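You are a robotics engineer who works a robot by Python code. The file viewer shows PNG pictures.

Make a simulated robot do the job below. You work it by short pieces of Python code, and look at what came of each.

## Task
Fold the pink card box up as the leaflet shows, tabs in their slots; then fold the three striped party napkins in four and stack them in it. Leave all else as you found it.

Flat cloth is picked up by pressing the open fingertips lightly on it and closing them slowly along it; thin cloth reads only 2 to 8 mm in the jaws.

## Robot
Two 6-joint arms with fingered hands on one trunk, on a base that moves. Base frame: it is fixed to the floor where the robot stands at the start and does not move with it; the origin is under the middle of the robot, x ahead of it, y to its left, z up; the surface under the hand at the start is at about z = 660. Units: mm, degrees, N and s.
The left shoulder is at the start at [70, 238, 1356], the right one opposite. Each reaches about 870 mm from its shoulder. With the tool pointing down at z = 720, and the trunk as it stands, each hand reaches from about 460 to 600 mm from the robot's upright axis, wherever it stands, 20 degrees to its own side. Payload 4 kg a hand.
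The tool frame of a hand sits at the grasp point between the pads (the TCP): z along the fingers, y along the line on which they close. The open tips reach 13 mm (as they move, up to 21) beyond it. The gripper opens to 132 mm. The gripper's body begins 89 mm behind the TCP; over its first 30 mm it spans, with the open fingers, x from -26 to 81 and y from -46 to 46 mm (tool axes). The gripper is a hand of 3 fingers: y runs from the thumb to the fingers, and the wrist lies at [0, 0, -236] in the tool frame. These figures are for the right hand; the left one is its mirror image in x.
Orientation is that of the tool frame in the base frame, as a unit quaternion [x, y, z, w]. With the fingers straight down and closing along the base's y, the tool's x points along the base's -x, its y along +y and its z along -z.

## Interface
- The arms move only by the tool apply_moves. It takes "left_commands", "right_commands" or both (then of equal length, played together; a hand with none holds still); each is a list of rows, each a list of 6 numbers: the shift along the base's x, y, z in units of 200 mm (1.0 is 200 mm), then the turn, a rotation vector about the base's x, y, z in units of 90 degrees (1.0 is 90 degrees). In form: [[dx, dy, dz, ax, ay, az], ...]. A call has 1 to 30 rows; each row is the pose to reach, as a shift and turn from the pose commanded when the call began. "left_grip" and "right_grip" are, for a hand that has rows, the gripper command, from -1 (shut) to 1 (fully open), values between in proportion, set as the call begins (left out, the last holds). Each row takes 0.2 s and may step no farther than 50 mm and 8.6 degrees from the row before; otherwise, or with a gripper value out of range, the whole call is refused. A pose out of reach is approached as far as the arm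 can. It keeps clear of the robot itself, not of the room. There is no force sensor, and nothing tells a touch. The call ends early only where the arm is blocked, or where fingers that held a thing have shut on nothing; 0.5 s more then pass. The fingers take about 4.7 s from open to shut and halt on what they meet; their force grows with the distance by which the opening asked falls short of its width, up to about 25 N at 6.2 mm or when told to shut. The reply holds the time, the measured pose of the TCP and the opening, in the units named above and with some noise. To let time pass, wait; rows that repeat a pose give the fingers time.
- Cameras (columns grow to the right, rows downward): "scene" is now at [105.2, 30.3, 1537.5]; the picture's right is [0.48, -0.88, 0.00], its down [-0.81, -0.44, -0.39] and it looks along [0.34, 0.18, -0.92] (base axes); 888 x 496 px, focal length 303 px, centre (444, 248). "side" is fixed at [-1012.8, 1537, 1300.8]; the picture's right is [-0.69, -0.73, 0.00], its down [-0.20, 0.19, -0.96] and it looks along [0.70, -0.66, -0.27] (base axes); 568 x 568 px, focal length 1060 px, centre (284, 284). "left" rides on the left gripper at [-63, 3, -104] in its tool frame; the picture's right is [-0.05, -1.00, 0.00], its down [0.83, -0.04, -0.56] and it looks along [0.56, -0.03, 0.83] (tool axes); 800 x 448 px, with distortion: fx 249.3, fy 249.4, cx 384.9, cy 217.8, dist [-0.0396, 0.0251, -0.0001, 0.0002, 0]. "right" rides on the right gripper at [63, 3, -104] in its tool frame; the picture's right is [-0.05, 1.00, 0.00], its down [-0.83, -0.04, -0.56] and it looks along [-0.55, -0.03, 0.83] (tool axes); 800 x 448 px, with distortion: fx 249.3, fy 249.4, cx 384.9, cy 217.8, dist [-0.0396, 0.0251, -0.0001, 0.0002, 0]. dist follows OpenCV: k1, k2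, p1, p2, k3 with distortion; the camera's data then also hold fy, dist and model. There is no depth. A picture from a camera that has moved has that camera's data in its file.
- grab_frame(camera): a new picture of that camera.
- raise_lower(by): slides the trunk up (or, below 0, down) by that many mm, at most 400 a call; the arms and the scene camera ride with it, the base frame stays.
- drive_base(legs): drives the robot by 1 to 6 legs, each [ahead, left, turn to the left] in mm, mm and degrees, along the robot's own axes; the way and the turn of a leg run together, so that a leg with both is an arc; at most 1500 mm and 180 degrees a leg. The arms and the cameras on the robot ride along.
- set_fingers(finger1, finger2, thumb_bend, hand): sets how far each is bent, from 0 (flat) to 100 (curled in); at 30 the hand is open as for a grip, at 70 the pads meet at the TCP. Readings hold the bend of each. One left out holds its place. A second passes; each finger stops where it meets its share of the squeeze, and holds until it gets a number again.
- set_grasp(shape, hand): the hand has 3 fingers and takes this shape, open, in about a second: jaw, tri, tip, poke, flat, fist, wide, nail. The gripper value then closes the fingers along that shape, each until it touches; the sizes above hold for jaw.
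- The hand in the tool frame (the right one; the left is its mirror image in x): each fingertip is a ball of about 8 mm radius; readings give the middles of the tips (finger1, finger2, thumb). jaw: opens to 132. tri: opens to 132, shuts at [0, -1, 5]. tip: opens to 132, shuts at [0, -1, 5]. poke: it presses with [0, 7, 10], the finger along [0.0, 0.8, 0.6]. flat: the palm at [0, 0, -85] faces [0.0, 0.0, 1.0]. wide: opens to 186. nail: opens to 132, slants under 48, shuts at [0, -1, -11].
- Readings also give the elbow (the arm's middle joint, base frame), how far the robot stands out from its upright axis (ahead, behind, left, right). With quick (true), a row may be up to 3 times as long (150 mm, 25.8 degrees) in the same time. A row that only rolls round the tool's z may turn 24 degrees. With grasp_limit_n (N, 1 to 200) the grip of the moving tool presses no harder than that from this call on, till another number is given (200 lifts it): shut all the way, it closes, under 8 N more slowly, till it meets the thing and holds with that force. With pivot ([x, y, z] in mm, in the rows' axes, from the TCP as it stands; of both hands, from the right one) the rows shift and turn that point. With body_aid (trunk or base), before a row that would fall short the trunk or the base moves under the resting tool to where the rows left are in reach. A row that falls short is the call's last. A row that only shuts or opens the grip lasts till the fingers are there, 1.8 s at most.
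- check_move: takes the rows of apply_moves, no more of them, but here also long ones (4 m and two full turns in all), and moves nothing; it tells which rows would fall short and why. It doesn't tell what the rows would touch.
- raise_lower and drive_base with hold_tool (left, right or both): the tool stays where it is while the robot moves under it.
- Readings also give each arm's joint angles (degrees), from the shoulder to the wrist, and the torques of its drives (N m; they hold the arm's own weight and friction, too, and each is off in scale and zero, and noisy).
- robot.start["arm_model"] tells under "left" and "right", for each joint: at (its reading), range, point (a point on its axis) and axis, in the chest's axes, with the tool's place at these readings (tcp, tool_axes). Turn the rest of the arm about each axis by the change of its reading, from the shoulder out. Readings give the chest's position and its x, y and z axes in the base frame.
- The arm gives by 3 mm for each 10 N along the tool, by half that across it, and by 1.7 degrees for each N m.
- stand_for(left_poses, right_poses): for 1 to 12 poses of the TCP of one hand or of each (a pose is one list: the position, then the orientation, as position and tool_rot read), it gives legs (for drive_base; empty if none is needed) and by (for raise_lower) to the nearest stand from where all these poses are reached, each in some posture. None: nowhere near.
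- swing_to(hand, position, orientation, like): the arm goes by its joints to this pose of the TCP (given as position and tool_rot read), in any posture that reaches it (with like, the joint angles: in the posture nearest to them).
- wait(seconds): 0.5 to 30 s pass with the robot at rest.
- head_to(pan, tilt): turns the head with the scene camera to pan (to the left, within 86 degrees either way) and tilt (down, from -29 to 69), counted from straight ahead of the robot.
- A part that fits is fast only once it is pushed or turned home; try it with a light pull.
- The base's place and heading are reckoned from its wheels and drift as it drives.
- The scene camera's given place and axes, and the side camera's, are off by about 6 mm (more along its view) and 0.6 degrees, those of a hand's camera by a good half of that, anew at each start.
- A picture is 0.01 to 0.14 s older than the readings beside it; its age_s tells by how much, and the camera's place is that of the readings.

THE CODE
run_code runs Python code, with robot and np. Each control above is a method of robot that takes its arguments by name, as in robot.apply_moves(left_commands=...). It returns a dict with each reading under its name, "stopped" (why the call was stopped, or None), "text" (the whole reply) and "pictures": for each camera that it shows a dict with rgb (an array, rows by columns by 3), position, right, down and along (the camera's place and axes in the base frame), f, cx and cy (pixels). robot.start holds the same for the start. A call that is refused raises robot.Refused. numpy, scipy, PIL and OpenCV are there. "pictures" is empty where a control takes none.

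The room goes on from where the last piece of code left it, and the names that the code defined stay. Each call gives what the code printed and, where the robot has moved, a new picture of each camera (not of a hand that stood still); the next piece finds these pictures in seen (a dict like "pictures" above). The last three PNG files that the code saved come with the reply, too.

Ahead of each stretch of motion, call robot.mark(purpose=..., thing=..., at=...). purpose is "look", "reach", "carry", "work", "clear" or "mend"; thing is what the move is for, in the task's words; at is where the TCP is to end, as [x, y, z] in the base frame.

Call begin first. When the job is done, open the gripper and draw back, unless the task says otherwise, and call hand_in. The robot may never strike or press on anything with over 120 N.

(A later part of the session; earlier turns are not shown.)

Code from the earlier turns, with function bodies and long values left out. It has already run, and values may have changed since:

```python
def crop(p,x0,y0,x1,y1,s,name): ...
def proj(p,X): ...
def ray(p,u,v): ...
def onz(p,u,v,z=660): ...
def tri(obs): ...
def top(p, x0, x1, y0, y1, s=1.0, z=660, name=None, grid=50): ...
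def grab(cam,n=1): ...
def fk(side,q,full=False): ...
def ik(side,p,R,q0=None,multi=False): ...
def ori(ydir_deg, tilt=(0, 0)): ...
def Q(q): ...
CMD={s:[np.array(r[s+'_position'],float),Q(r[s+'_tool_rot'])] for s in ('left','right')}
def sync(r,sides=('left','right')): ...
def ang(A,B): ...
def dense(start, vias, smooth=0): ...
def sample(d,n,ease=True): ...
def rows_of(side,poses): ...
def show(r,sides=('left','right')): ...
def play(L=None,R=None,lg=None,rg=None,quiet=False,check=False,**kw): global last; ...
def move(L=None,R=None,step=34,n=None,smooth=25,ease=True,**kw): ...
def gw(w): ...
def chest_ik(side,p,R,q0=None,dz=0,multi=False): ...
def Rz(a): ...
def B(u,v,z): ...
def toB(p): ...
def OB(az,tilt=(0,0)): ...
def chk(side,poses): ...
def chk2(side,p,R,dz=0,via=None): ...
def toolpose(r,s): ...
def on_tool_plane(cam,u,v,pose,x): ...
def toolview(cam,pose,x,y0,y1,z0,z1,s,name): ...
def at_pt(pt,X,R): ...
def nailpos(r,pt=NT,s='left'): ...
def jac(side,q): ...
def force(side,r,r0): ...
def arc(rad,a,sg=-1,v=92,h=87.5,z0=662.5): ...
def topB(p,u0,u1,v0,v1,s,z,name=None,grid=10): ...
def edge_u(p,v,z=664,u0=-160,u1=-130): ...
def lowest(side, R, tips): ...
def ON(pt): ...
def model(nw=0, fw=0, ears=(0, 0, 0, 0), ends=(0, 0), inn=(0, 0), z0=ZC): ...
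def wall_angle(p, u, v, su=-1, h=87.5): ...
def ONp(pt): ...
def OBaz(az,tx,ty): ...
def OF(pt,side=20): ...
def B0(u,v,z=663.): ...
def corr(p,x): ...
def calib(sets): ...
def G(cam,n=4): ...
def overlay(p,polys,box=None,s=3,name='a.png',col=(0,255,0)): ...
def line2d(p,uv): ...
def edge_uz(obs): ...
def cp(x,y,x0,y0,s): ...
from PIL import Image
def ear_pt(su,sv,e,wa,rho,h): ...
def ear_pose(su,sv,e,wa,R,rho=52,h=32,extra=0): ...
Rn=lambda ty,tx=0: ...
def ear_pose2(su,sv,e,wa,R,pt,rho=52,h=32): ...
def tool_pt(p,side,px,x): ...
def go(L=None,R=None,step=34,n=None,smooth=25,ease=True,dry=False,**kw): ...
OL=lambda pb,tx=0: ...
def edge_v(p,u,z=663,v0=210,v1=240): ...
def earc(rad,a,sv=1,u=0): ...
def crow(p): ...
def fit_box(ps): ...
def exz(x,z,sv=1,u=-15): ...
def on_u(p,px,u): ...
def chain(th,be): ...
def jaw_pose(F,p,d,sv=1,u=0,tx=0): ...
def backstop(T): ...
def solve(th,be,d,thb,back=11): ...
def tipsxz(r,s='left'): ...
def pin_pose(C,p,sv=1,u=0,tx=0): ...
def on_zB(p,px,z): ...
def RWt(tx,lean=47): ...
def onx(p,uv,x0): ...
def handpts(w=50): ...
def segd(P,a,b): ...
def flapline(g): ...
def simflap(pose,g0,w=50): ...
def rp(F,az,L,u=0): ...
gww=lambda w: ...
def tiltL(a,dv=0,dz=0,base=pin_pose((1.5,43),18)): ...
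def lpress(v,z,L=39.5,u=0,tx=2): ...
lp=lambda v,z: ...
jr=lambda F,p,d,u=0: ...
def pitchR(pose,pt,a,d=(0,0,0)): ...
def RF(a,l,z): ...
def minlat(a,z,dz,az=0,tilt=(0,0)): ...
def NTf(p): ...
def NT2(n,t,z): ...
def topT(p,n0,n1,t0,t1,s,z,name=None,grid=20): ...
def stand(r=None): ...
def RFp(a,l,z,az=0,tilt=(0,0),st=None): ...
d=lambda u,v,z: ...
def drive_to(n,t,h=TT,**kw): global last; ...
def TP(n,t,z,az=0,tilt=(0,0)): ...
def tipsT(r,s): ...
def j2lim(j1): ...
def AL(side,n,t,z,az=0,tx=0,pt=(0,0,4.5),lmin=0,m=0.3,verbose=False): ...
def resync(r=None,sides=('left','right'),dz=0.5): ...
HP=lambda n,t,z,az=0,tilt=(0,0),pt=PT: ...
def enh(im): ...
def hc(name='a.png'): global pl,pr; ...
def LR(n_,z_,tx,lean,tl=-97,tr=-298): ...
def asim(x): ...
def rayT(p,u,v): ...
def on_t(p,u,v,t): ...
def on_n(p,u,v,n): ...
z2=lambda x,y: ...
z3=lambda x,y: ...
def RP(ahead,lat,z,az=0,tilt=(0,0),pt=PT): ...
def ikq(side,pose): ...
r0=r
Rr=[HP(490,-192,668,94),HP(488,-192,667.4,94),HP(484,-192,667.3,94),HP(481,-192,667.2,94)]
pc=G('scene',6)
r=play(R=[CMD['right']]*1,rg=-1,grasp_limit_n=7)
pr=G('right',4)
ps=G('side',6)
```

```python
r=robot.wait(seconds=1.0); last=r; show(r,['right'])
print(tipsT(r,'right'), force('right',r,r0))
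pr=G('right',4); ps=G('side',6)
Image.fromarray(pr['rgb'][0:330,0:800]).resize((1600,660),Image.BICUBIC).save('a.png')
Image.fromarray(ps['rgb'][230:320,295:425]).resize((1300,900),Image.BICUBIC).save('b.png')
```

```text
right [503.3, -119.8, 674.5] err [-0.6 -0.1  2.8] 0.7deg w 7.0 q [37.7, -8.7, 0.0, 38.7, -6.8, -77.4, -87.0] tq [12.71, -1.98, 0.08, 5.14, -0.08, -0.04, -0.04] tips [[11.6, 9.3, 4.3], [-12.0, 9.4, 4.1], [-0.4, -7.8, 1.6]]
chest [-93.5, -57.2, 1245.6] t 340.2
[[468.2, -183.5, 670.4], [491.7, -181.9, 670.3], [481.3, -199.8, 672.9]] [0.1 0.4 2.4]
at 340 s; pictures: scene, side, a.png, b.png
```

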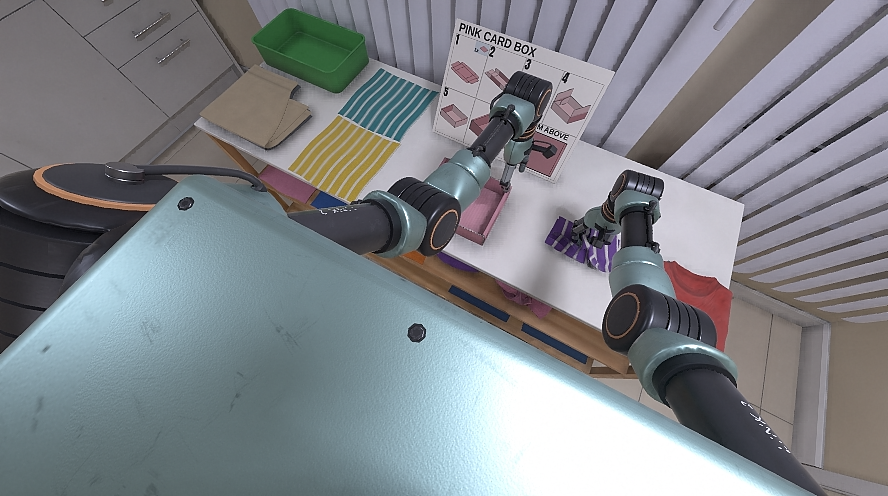

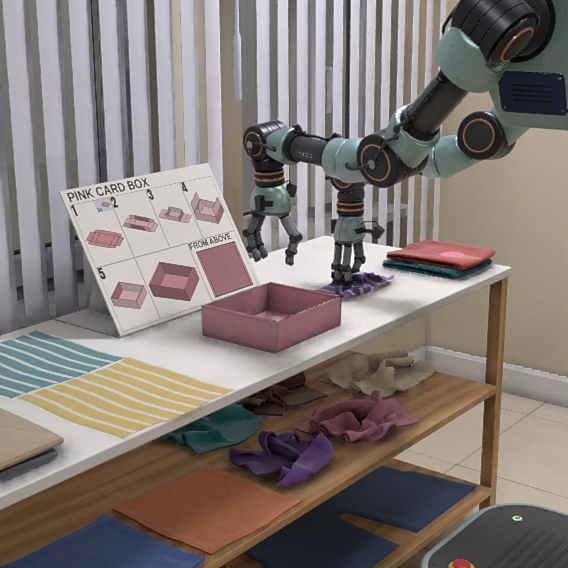

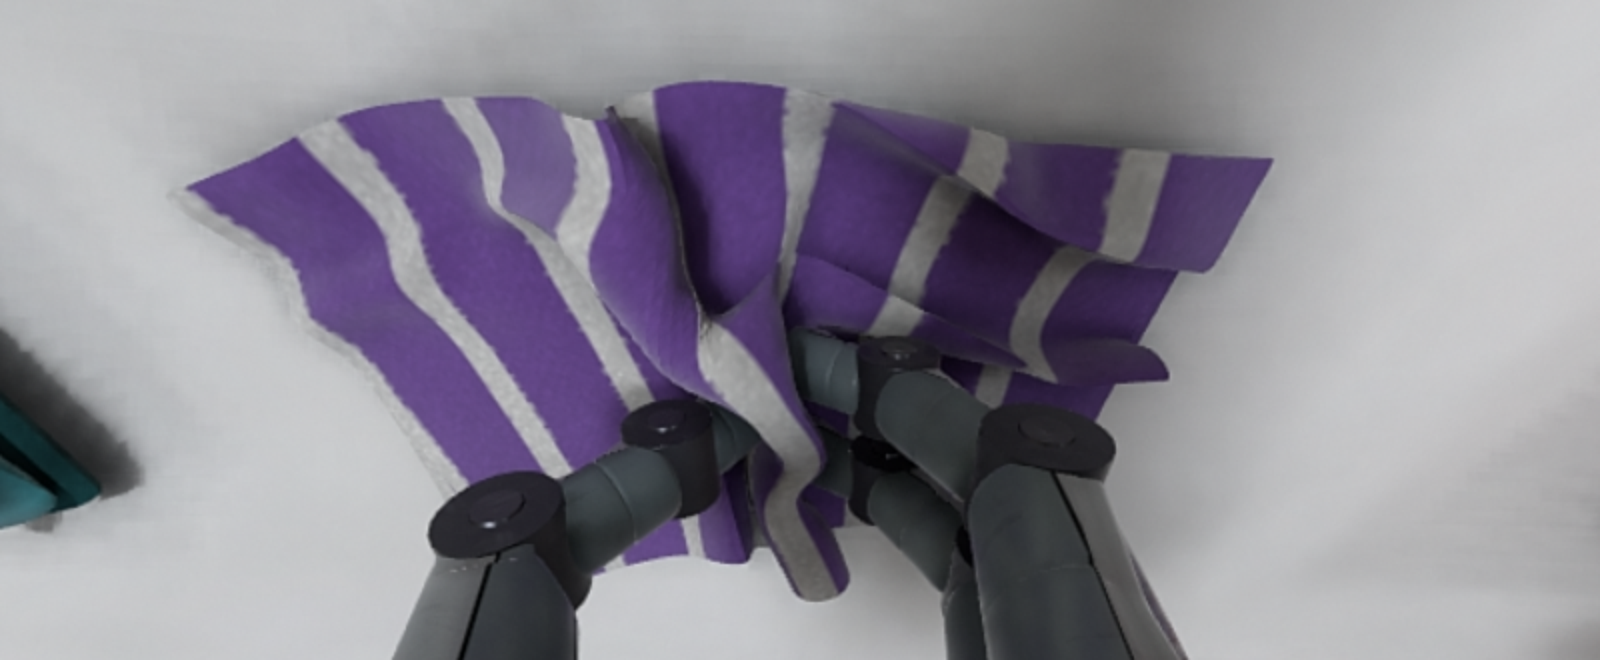

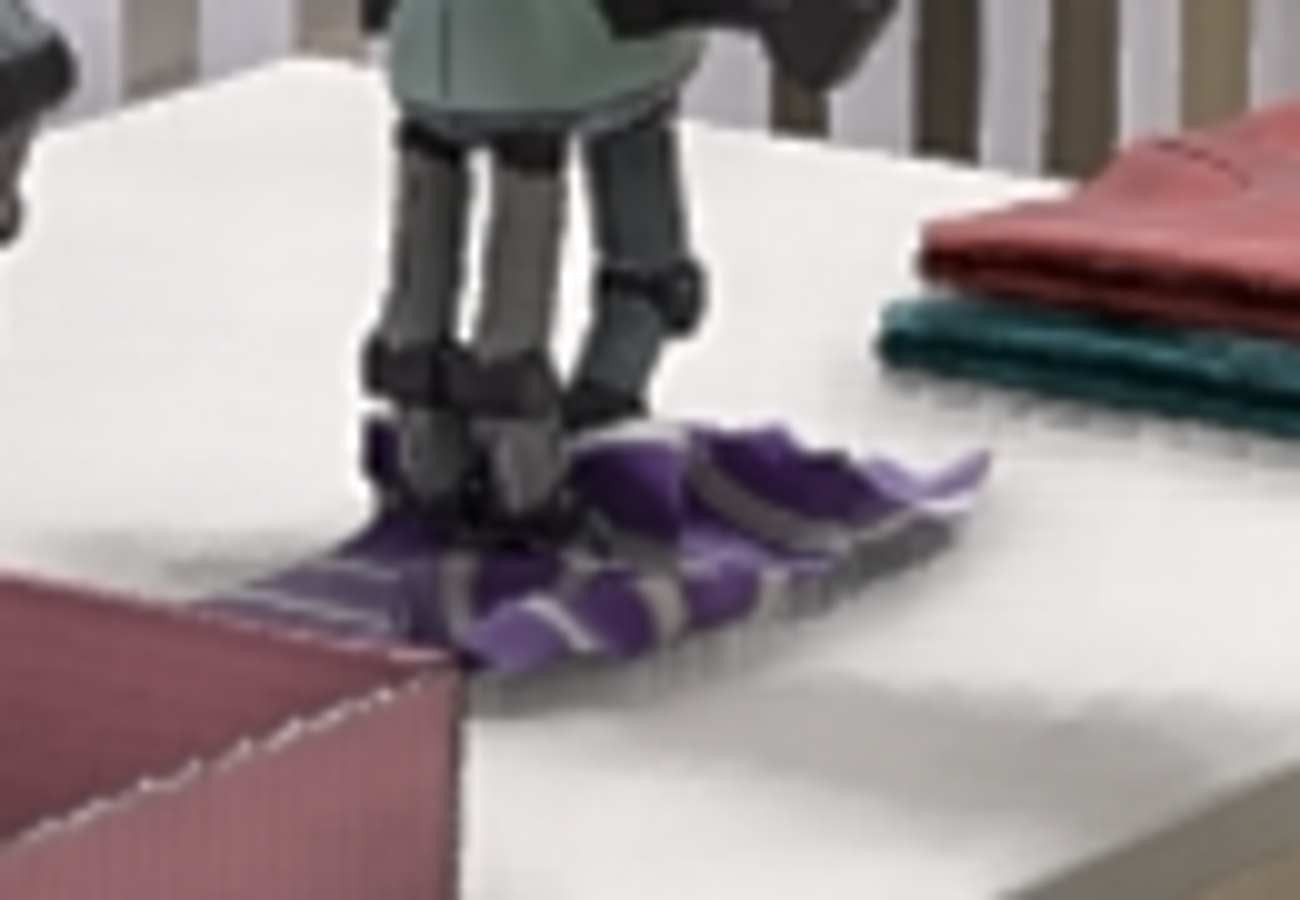

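```python
Rr=[HP(481,-192,745,94)]
robot.mark(purpose='work',thing='purple striped napkin: second fold',at=list(map(float,Rr[-1][0])))
r=go(R=Rr,n=8)
pr=G('right',4); ps=G('side',6)
Image.fromarray(pr['rgb'][0:330,100:700]).resize((1500,825),Image.BICUBIC).save('a.png')
Image.fromarray(ps['rgb'][220:320,295:425]).resize((1300,1000),Image.BICUBIC).save('b.png')
```

```text
right [502.7, -119.2, 752.1] err [-1.2  0.5  2.6] 0.7deg w 6.8 q [33.6, -10.1, 0.0, 59.8, -8.3, -94.3, -88.8] tq [12.89, -2.13, -0.12, 6.17, -0.01, -0.1, -0.09] tips [[11.6, 9.3, 4.3], [-12.0, 9.4, 4.1], [-0.4, -7.8, 1.6]]
chest [-93.2, -57.2, 1245.6] t 342.3
at 343 s; pictures: scene, right, side, a.png, b.png
```

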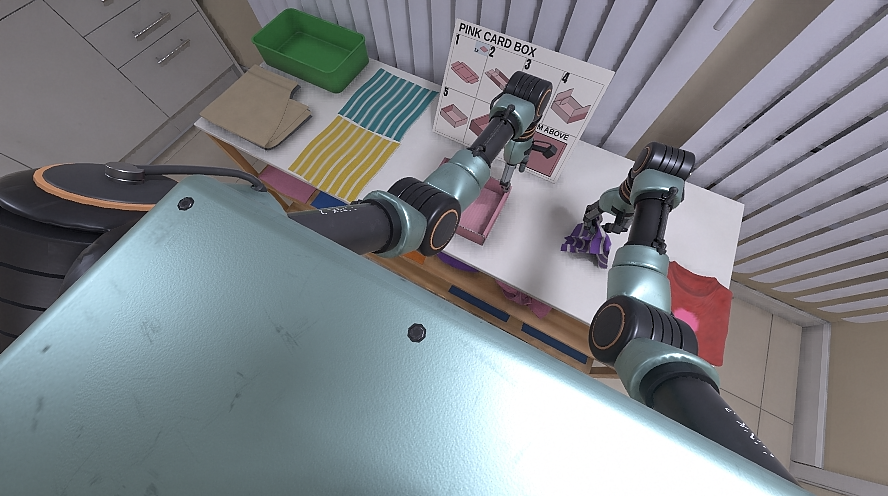

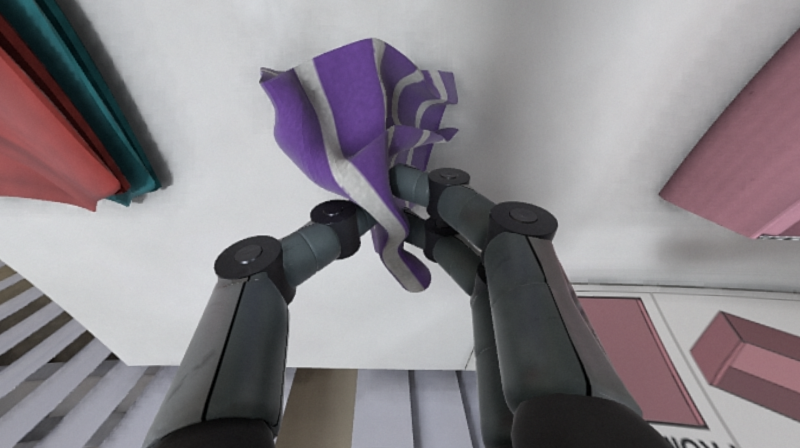

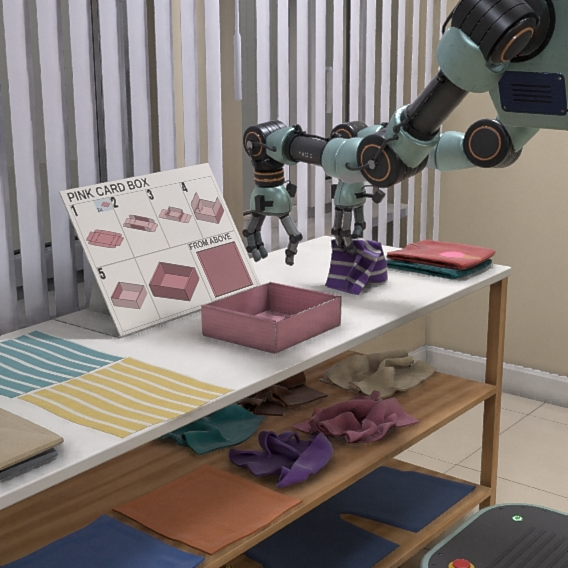

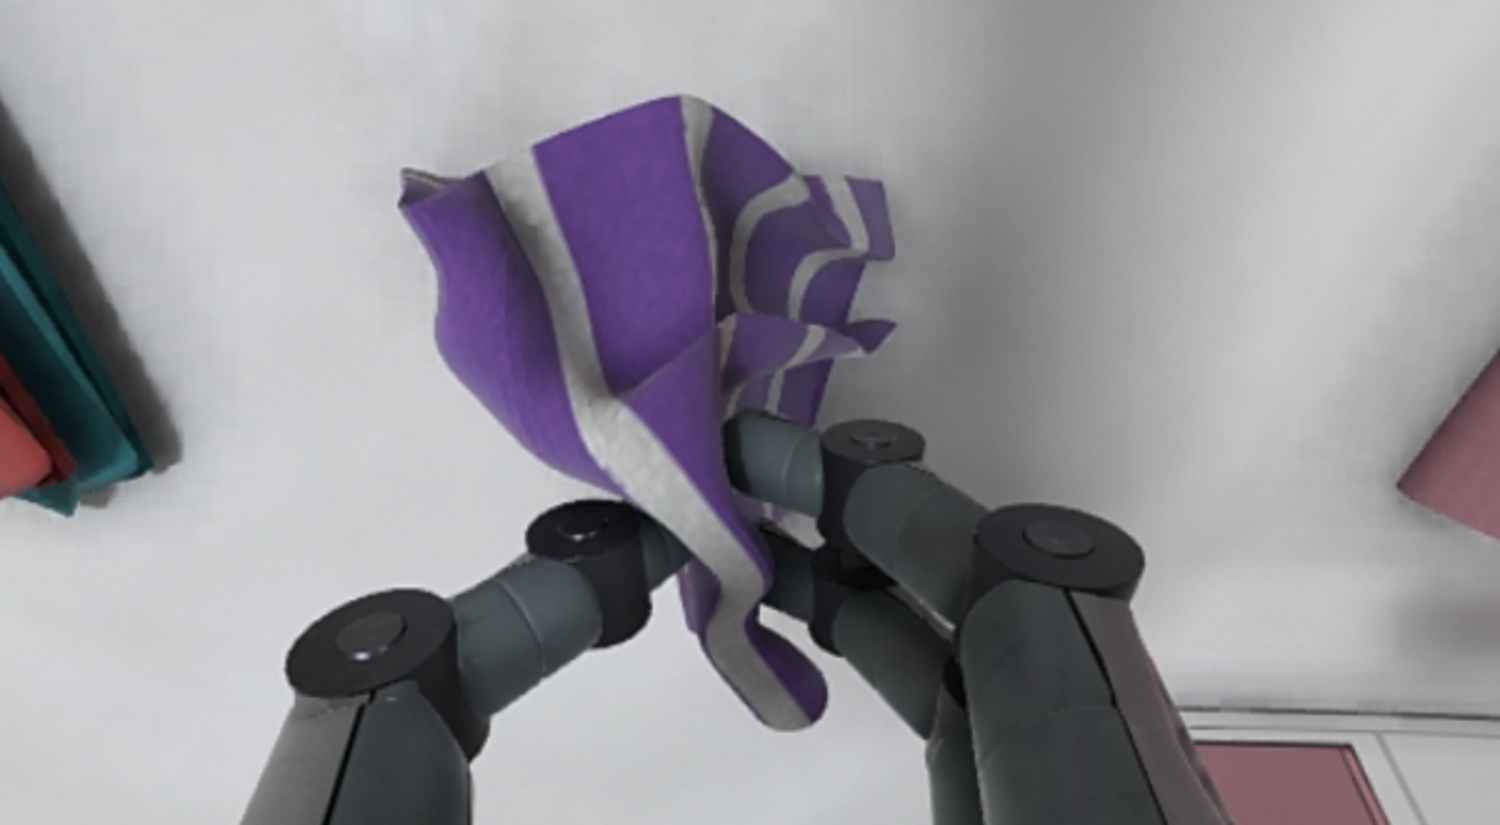

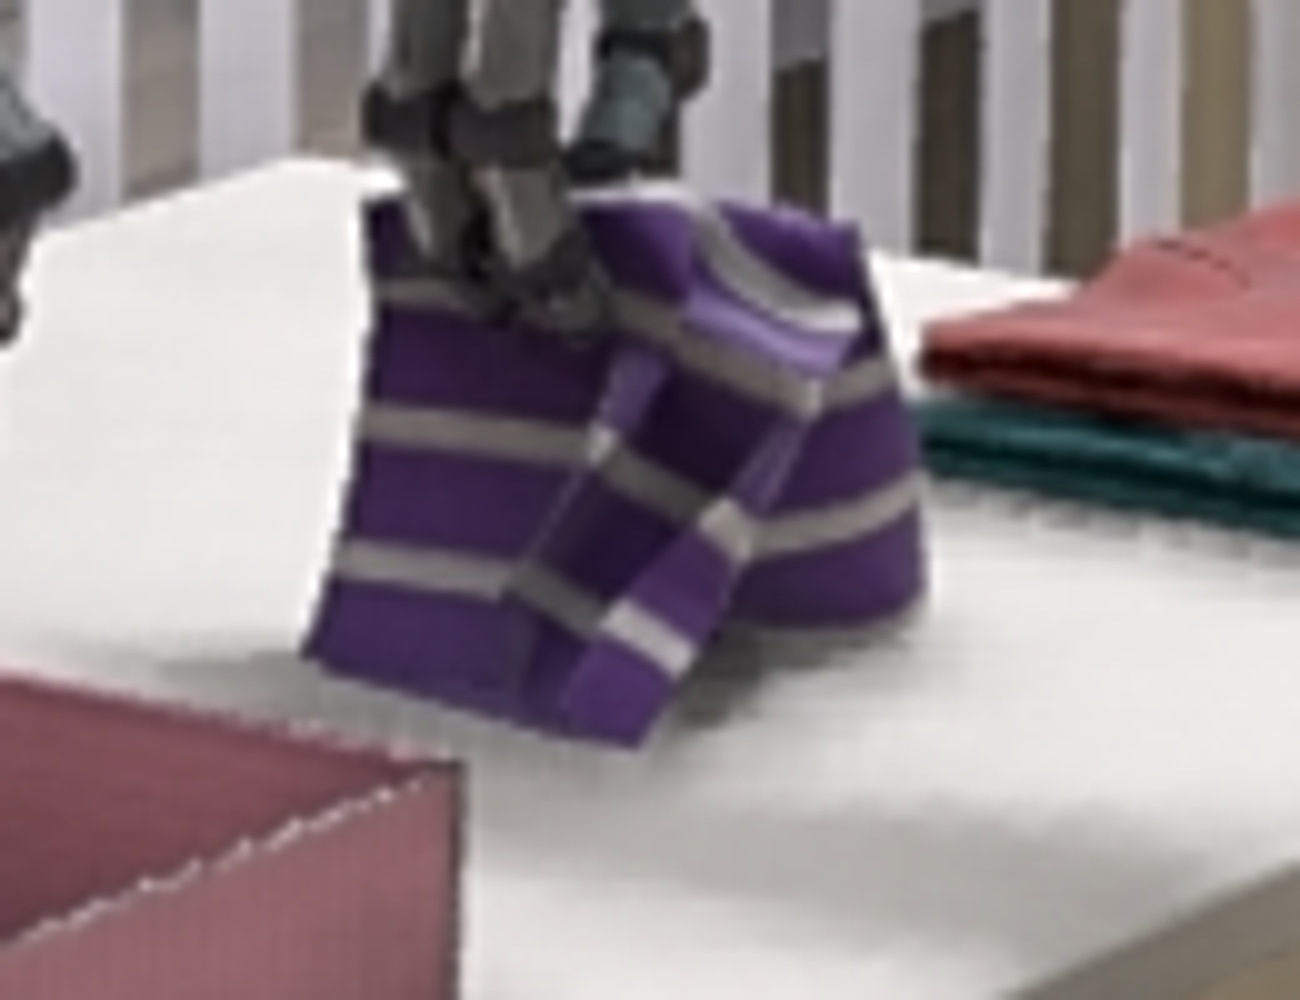

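```python
Rr=[HP(481,-192,835,94)]
robot.mark(purpose='carry',thing='purple striped napkin',at=list(map(float,Rr[-1][0])))
r=go(R=Rr,n=7)
pr=G('right',4); ps=G('side',6); pc=G('scene',4)
Image.fromarray(pr['rgb'][0:330,100:700]).resize((1500,825),Image.BICUBIC).save('a.png')
Image.fromarray(ps['rgb'][180:300,295:425]).resize((1300,1200),Image.BICUBIC).save('b.png')
Image.fromarray(pc['rgb'][170:300,530:680]).resize((1200,1040),Image.BICUBIC).save('c.png')
```

```text
right [503.0, -119.4, 842.2] err [-0.9  0.3  2.7] 0.7deg w 6.8 q [35.6, -11.6, 0.0, 72.8, -9.7, -109.2, -90.2] tq [13.7, -2.17, -0.02, 5.8, 0.07, -0.05, -0.06] tips [[11.6, 9.3, 4.3], [-12.0, 9.4, 4.1], [-0.4, -7.8, 1.6]]
chest [-93.2, -57.3, 1245.6] t 344.5
at 345 s; pictures: scene, right, side, a.png, b.png, c.png
```

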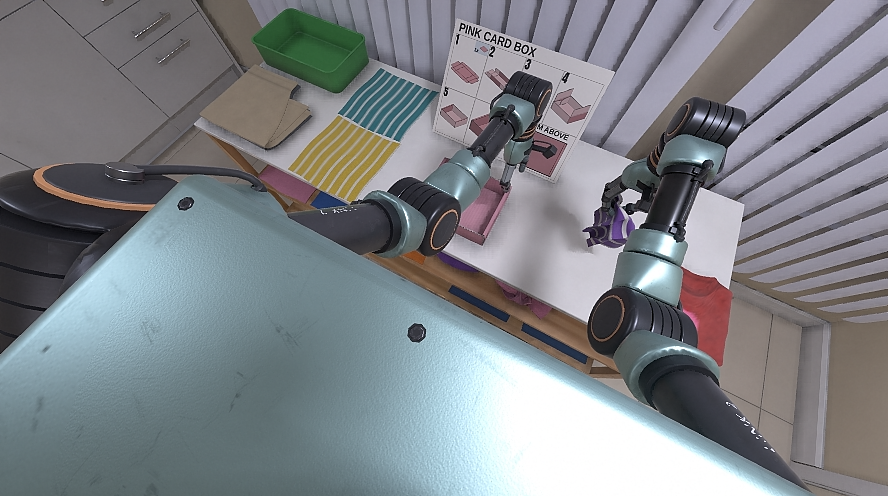

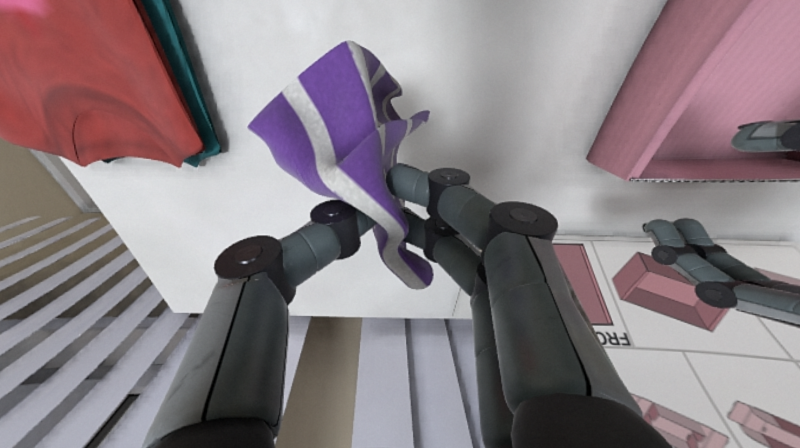

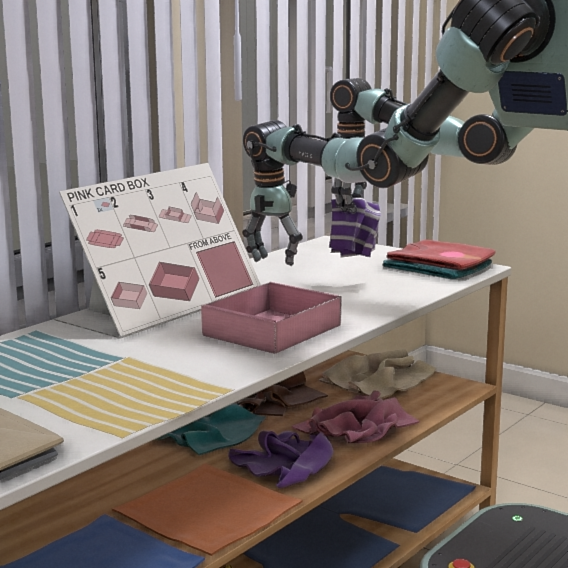

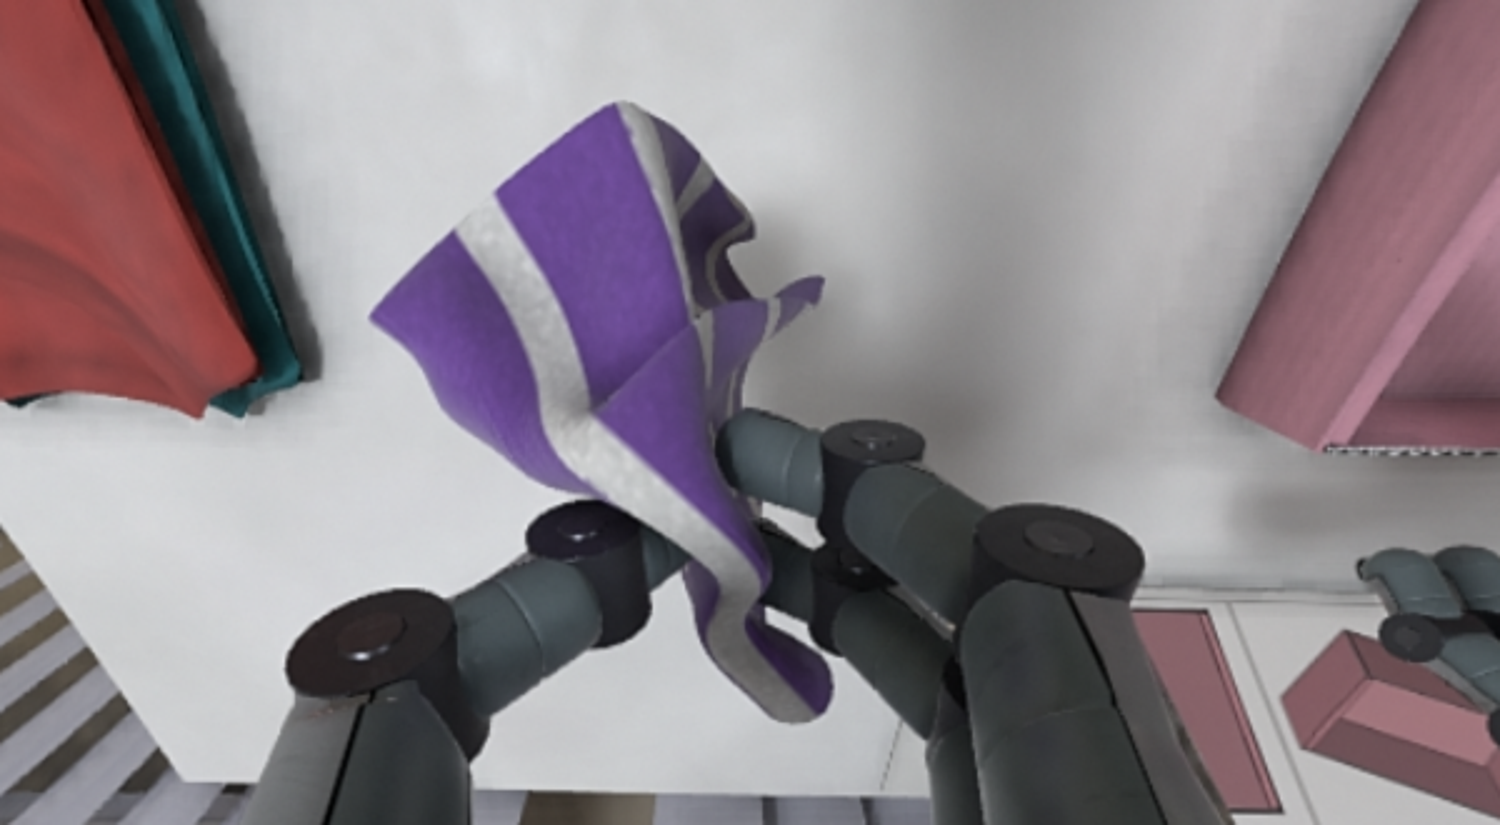

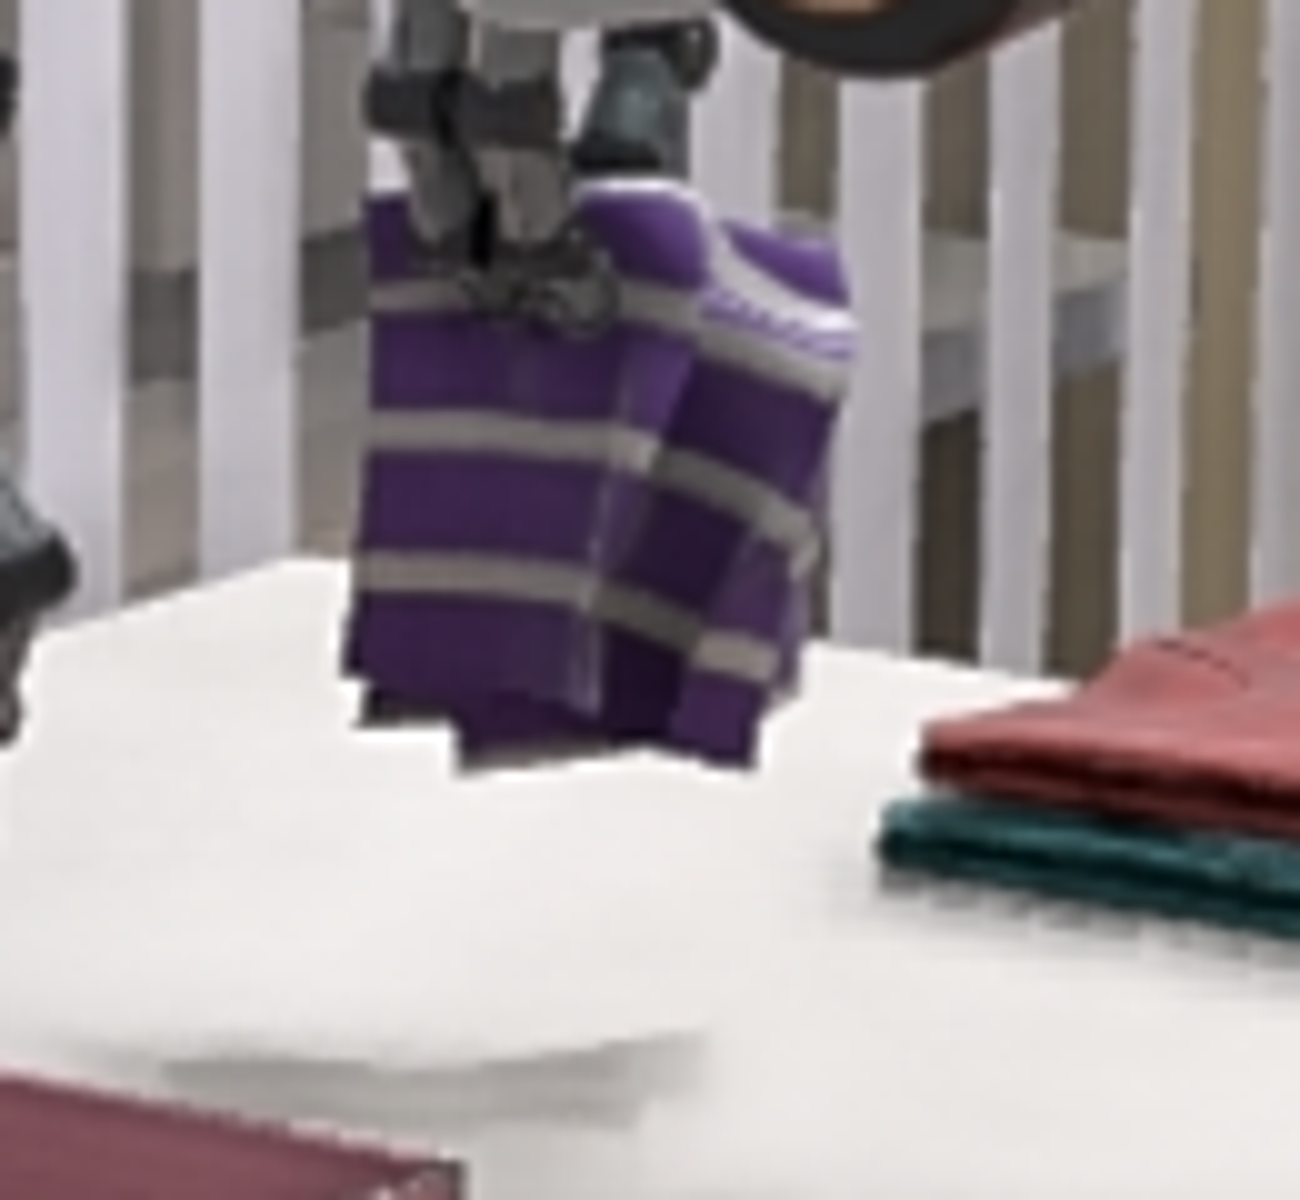

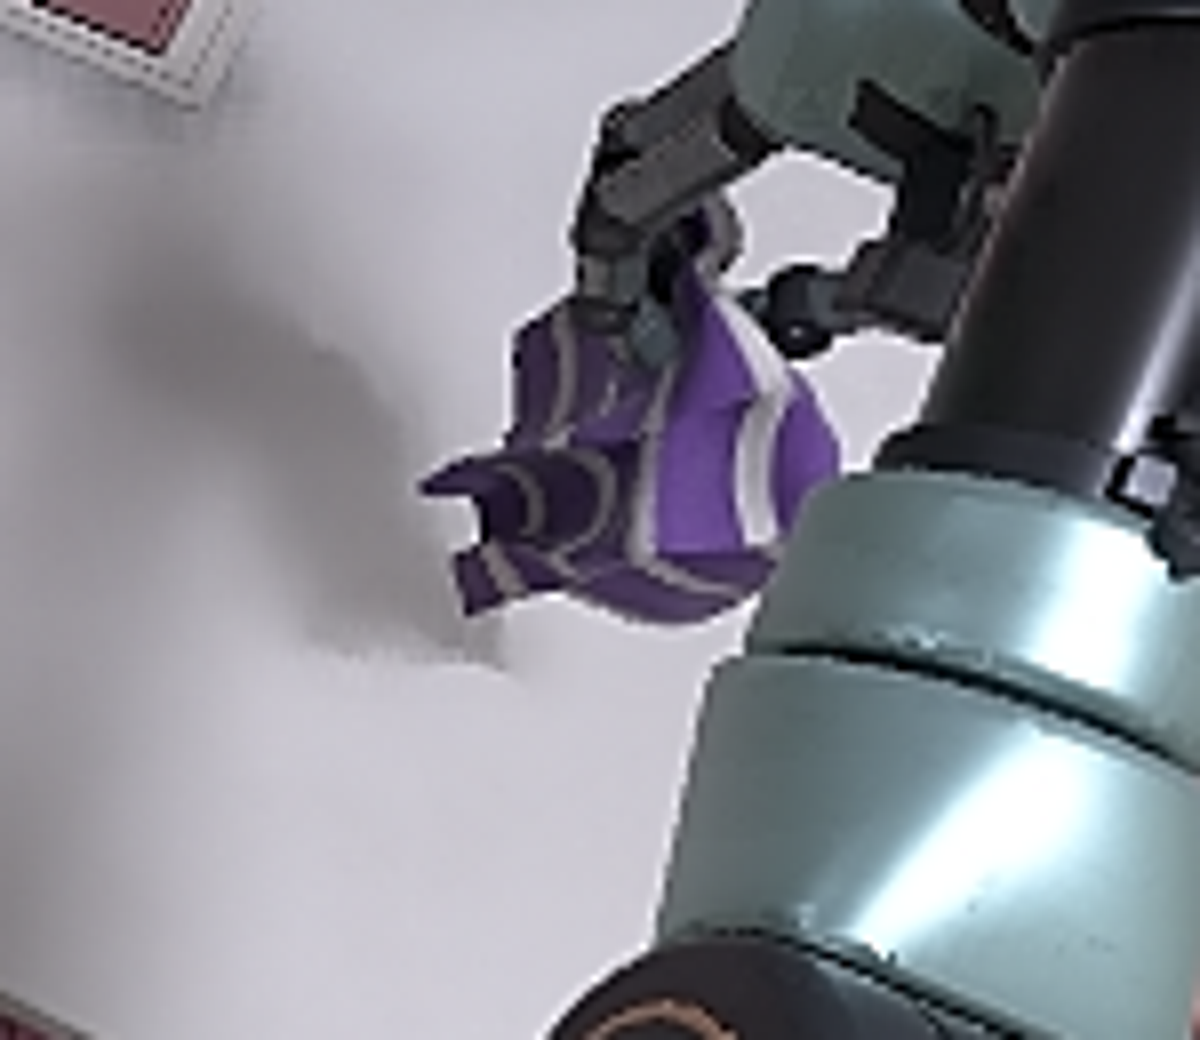

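```python
robot.mark(purpose='carry',thing='purple striped napkin',at=list(map(float,NT2(428,212,857))))
r=go(R=[HP(481,-192,853,93)],n=2)
r=drive_to(-159,362); resync()
print(tipsT(r,'right'))
pr=G('right',4); ps=G('side',6); pc=G('scene',4)
Image.fromarray(topT(pc,300,540,20,280,4,722,None,20)).save('a.png')
Image.fromarray(topT(pr,300,540,20,280,4,722,None,20)).save('c.png')
Image.fromarray(ps['rgb'][170:370,180:360]).resize((1080,1200),Image.BICUBIC).save('b.png')
```

```text
right [503.4, -119.8, 860.9] err [-0.5 -0.1  3.4] 0.8deg w 6.8 q [36.6, -11.7, 0.0, 74.5, -9.9, -112.0, -89.7] tq [13.66, -2.86, -0.17, 5.59, 0.05, -0.13, 0.01] tips [[11.6, 9.3, 4.3], [-12.0, 9.4, 4.1], [-0.4, -7.8, 1.6]]
chest [-93.2, -57.3, 1245.6] t 345.6
leg [-53.9, 401.2, -0.1] now [-155.9  369.1] 7.7 None
left [377.3, 516.1, 777.4] err [-2.   4.4 -0.1] 0.6deg w 55.6 q [38.2, -13.3, 0.0, 55.7, -5.0, -93.2, 7.9] tq [18.38, -2.99, 0.41, 3.73, 0.16, 0.02, -0.03] tips [[-11.3, 35.8, 6.0], [12.2, 35.8, 6.3], [0.4, -37.0, 4.6]]
right [390.2, 273.1, 860.6] err [-2.4  4.8  3.1] 0.8deg w 6.8 q [36.5, -11.8, 0.0, 74.5, -9.9, -111.9, -89.7] tq [13.16, -2.95, -0.15, 5.64, -0.05, 0.02, -0.05] tips [[11.6, 9.3, 4.3], [-12.0, 9.4, 4.1], [-0.4, -7.8, 1.6]]
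chest [-205.4, 342.9, 1245.6] t 348.9
[[413.9, 222.0, 856.5], [437.5, 223.1, 856.4], [426.6, 205.4, 859.0]]
at 350 s; pictures: scene, right, left, side, a.png, c.png, b.png
```

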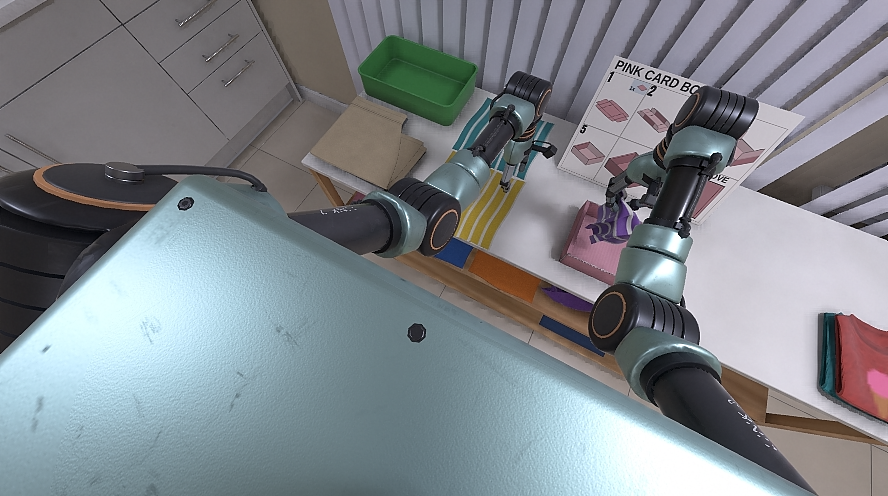

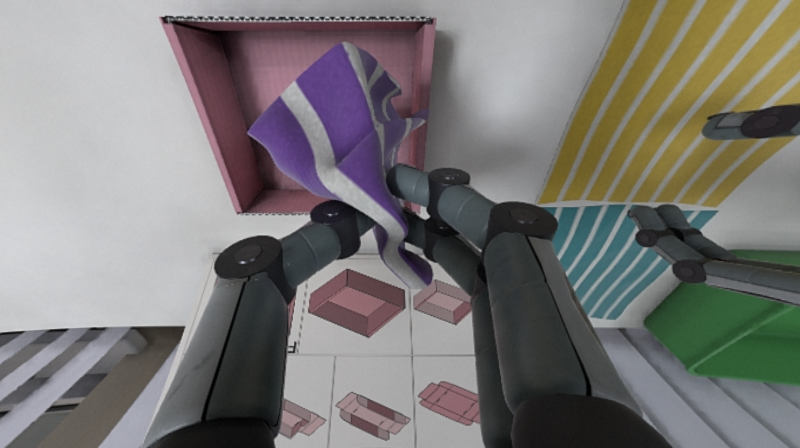

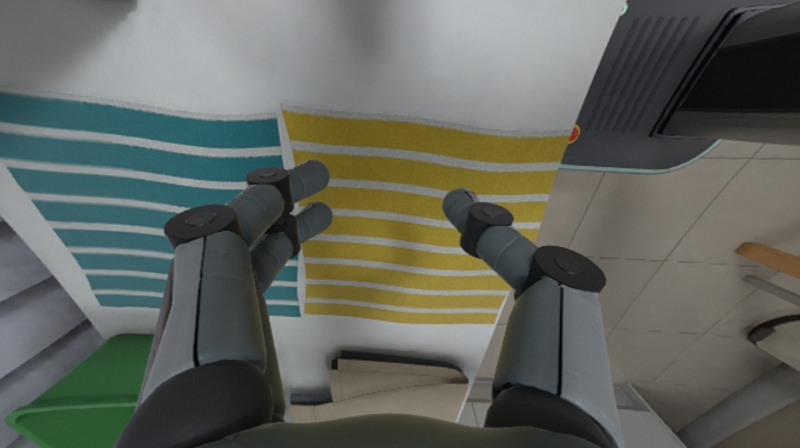

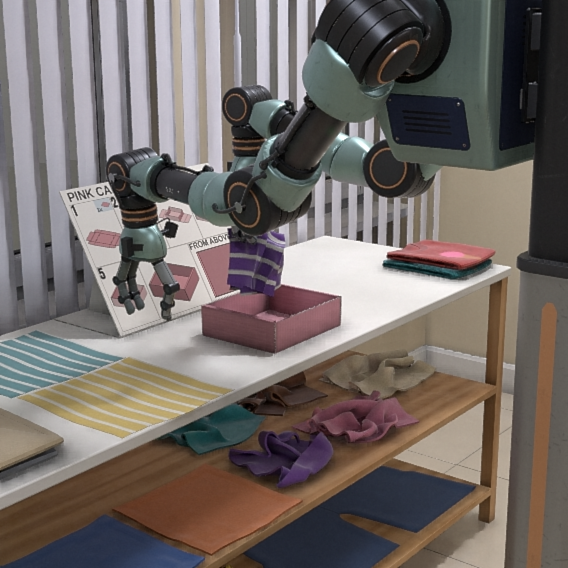

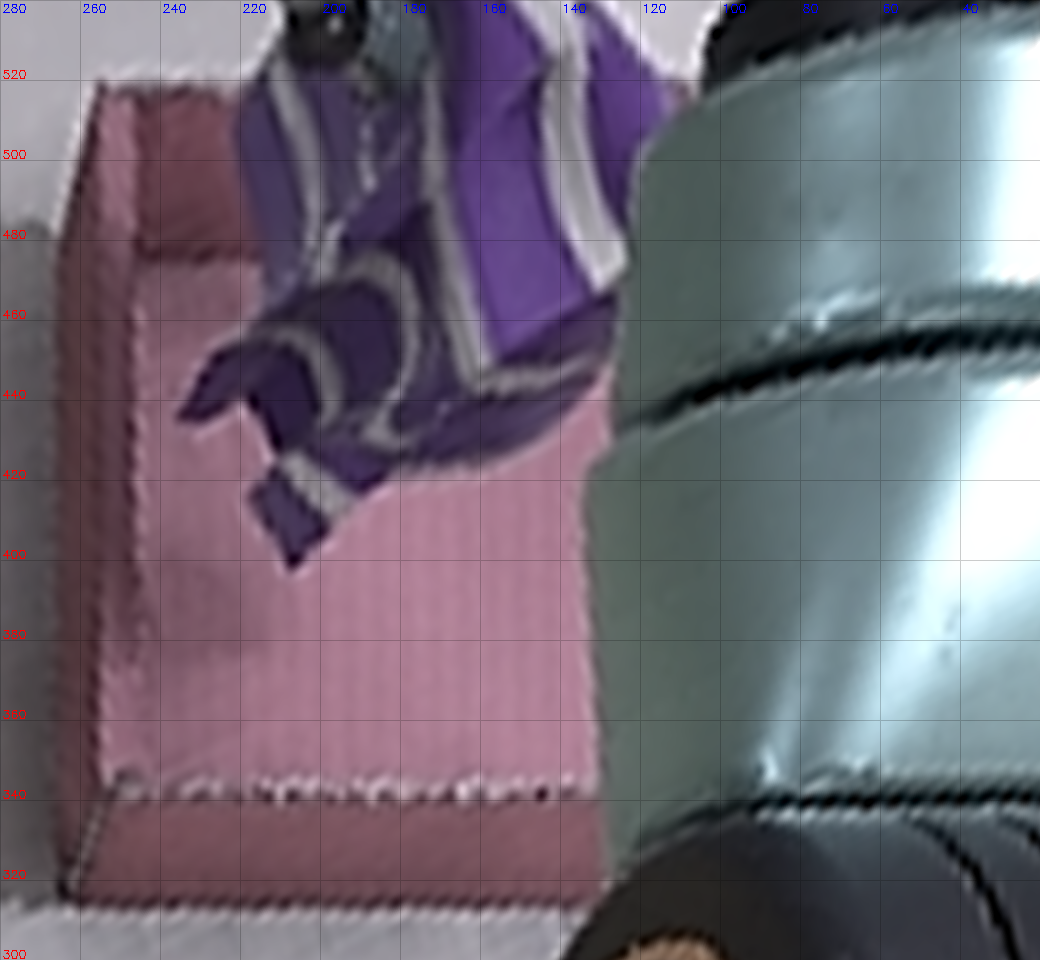

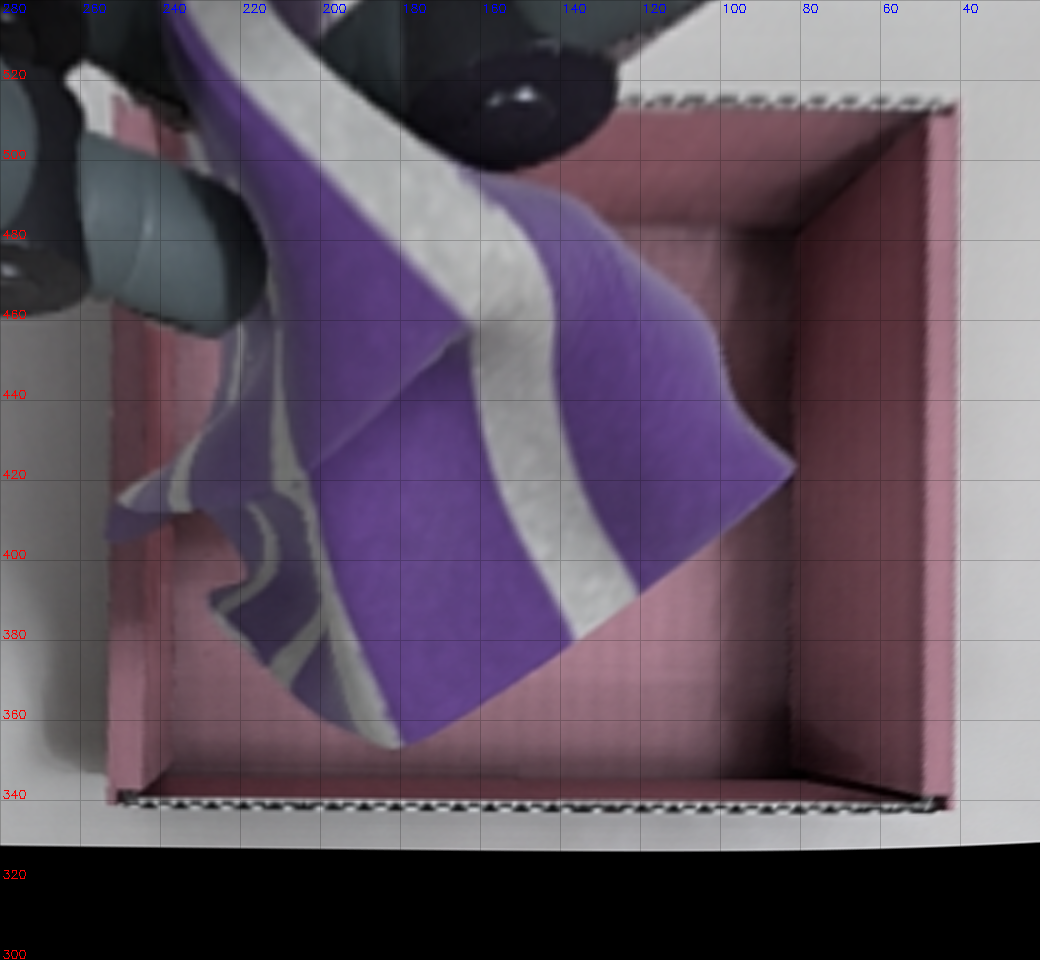

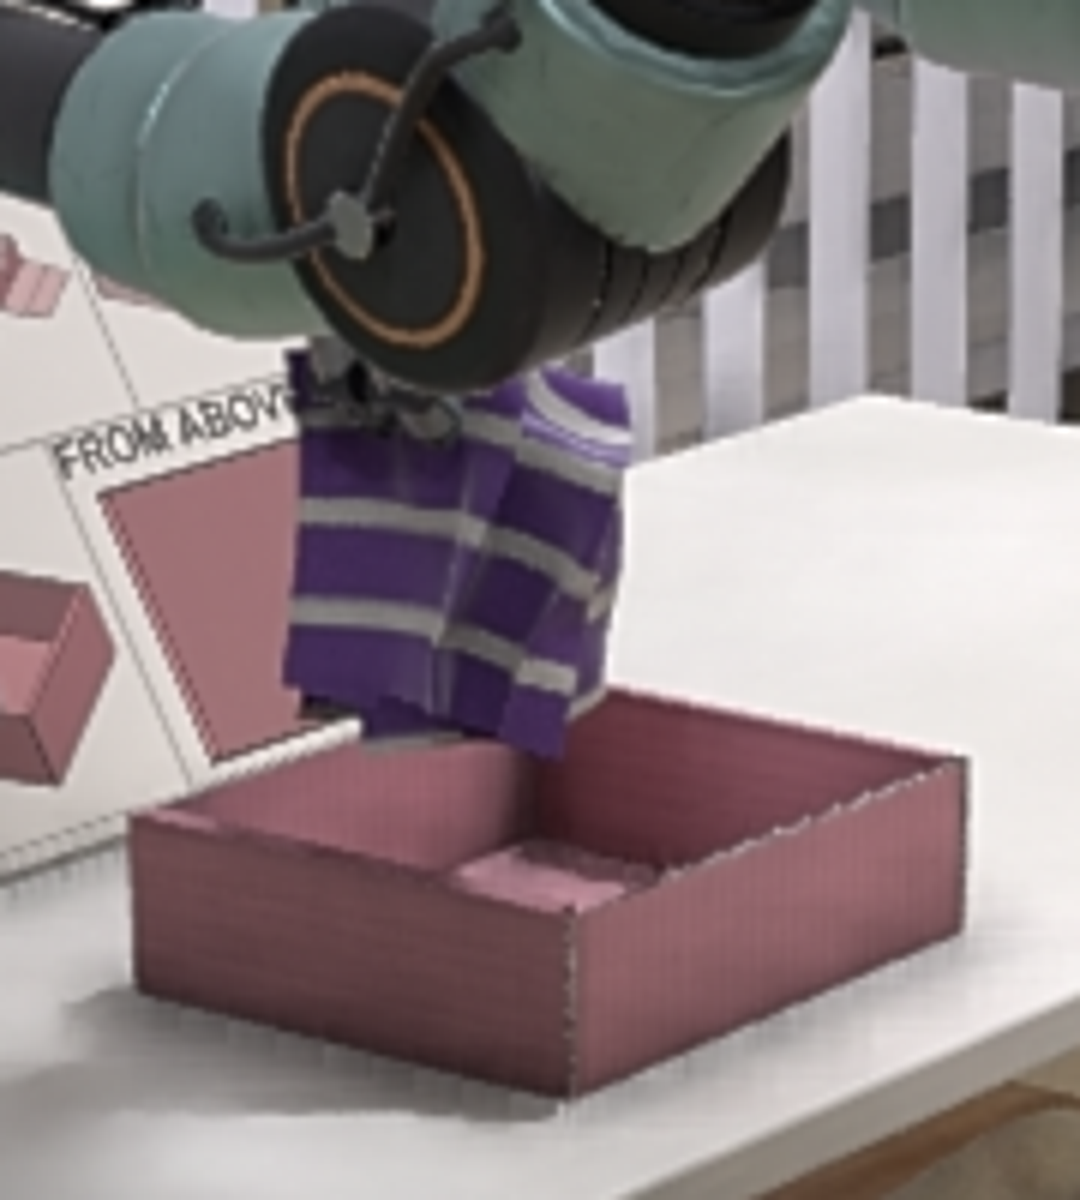

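```python
BOXC=(427,147)
Rr=[HP(435,204,830,92),HP(435,204,782,92),HP(435,196,764,92),HP(435,172,735,92,(0,-2)),HP(435,146,705,92,(0,-4)),HP(435,126,684,92,(0,-5)),HP(435,121,677,92,(0,-5))]
robot.mark(purpose='carry',thing='purple striped napkin',at=list(map(float,Rr[-1][0])))
r=go(R=Rr,n=17,smooth=12)
print(tipsT(r,'right'))
pr=G('right',4); ps=G('side',6); pc=G('scene',4)
Image.fromarray(pr['rgb']).resize((1600,896),Image.BICUBIC).save('a.png')
Image.fromarray(topT(pc,300,540,20,280,4,680,None,20)).save('c.png')
Image.fromarray(ps['rgb'][220:370,180:360]).resize((1080,900),Image.BICUBIC).save('b.png')
```

```text
right [413.2, 181.7, 684.2] err [ 0.5 -1.2  2.7] 0.8deg w 6.8 q [38.4, 2.4, 0.0, 40.2, 7.0, -79.4, -95.9] tq [13.11, 0.81, -0.08, 6.12, 0.11, -0.05, -0.01] tips [[11.6, 9.3, 4.3], [-12.0, 9.4, 4.1], [-0.4, -7.8, 1.6]]
chest [-205.1, 341.9, 1245.6] t 353.6
[[423.3, 128.5, 680.8], [446.9, 129.6, 680.8], [436.0, 111.8, 681.9]]
at 354 s; pictures: scene, right, side, a.png, c.png, b.png
```

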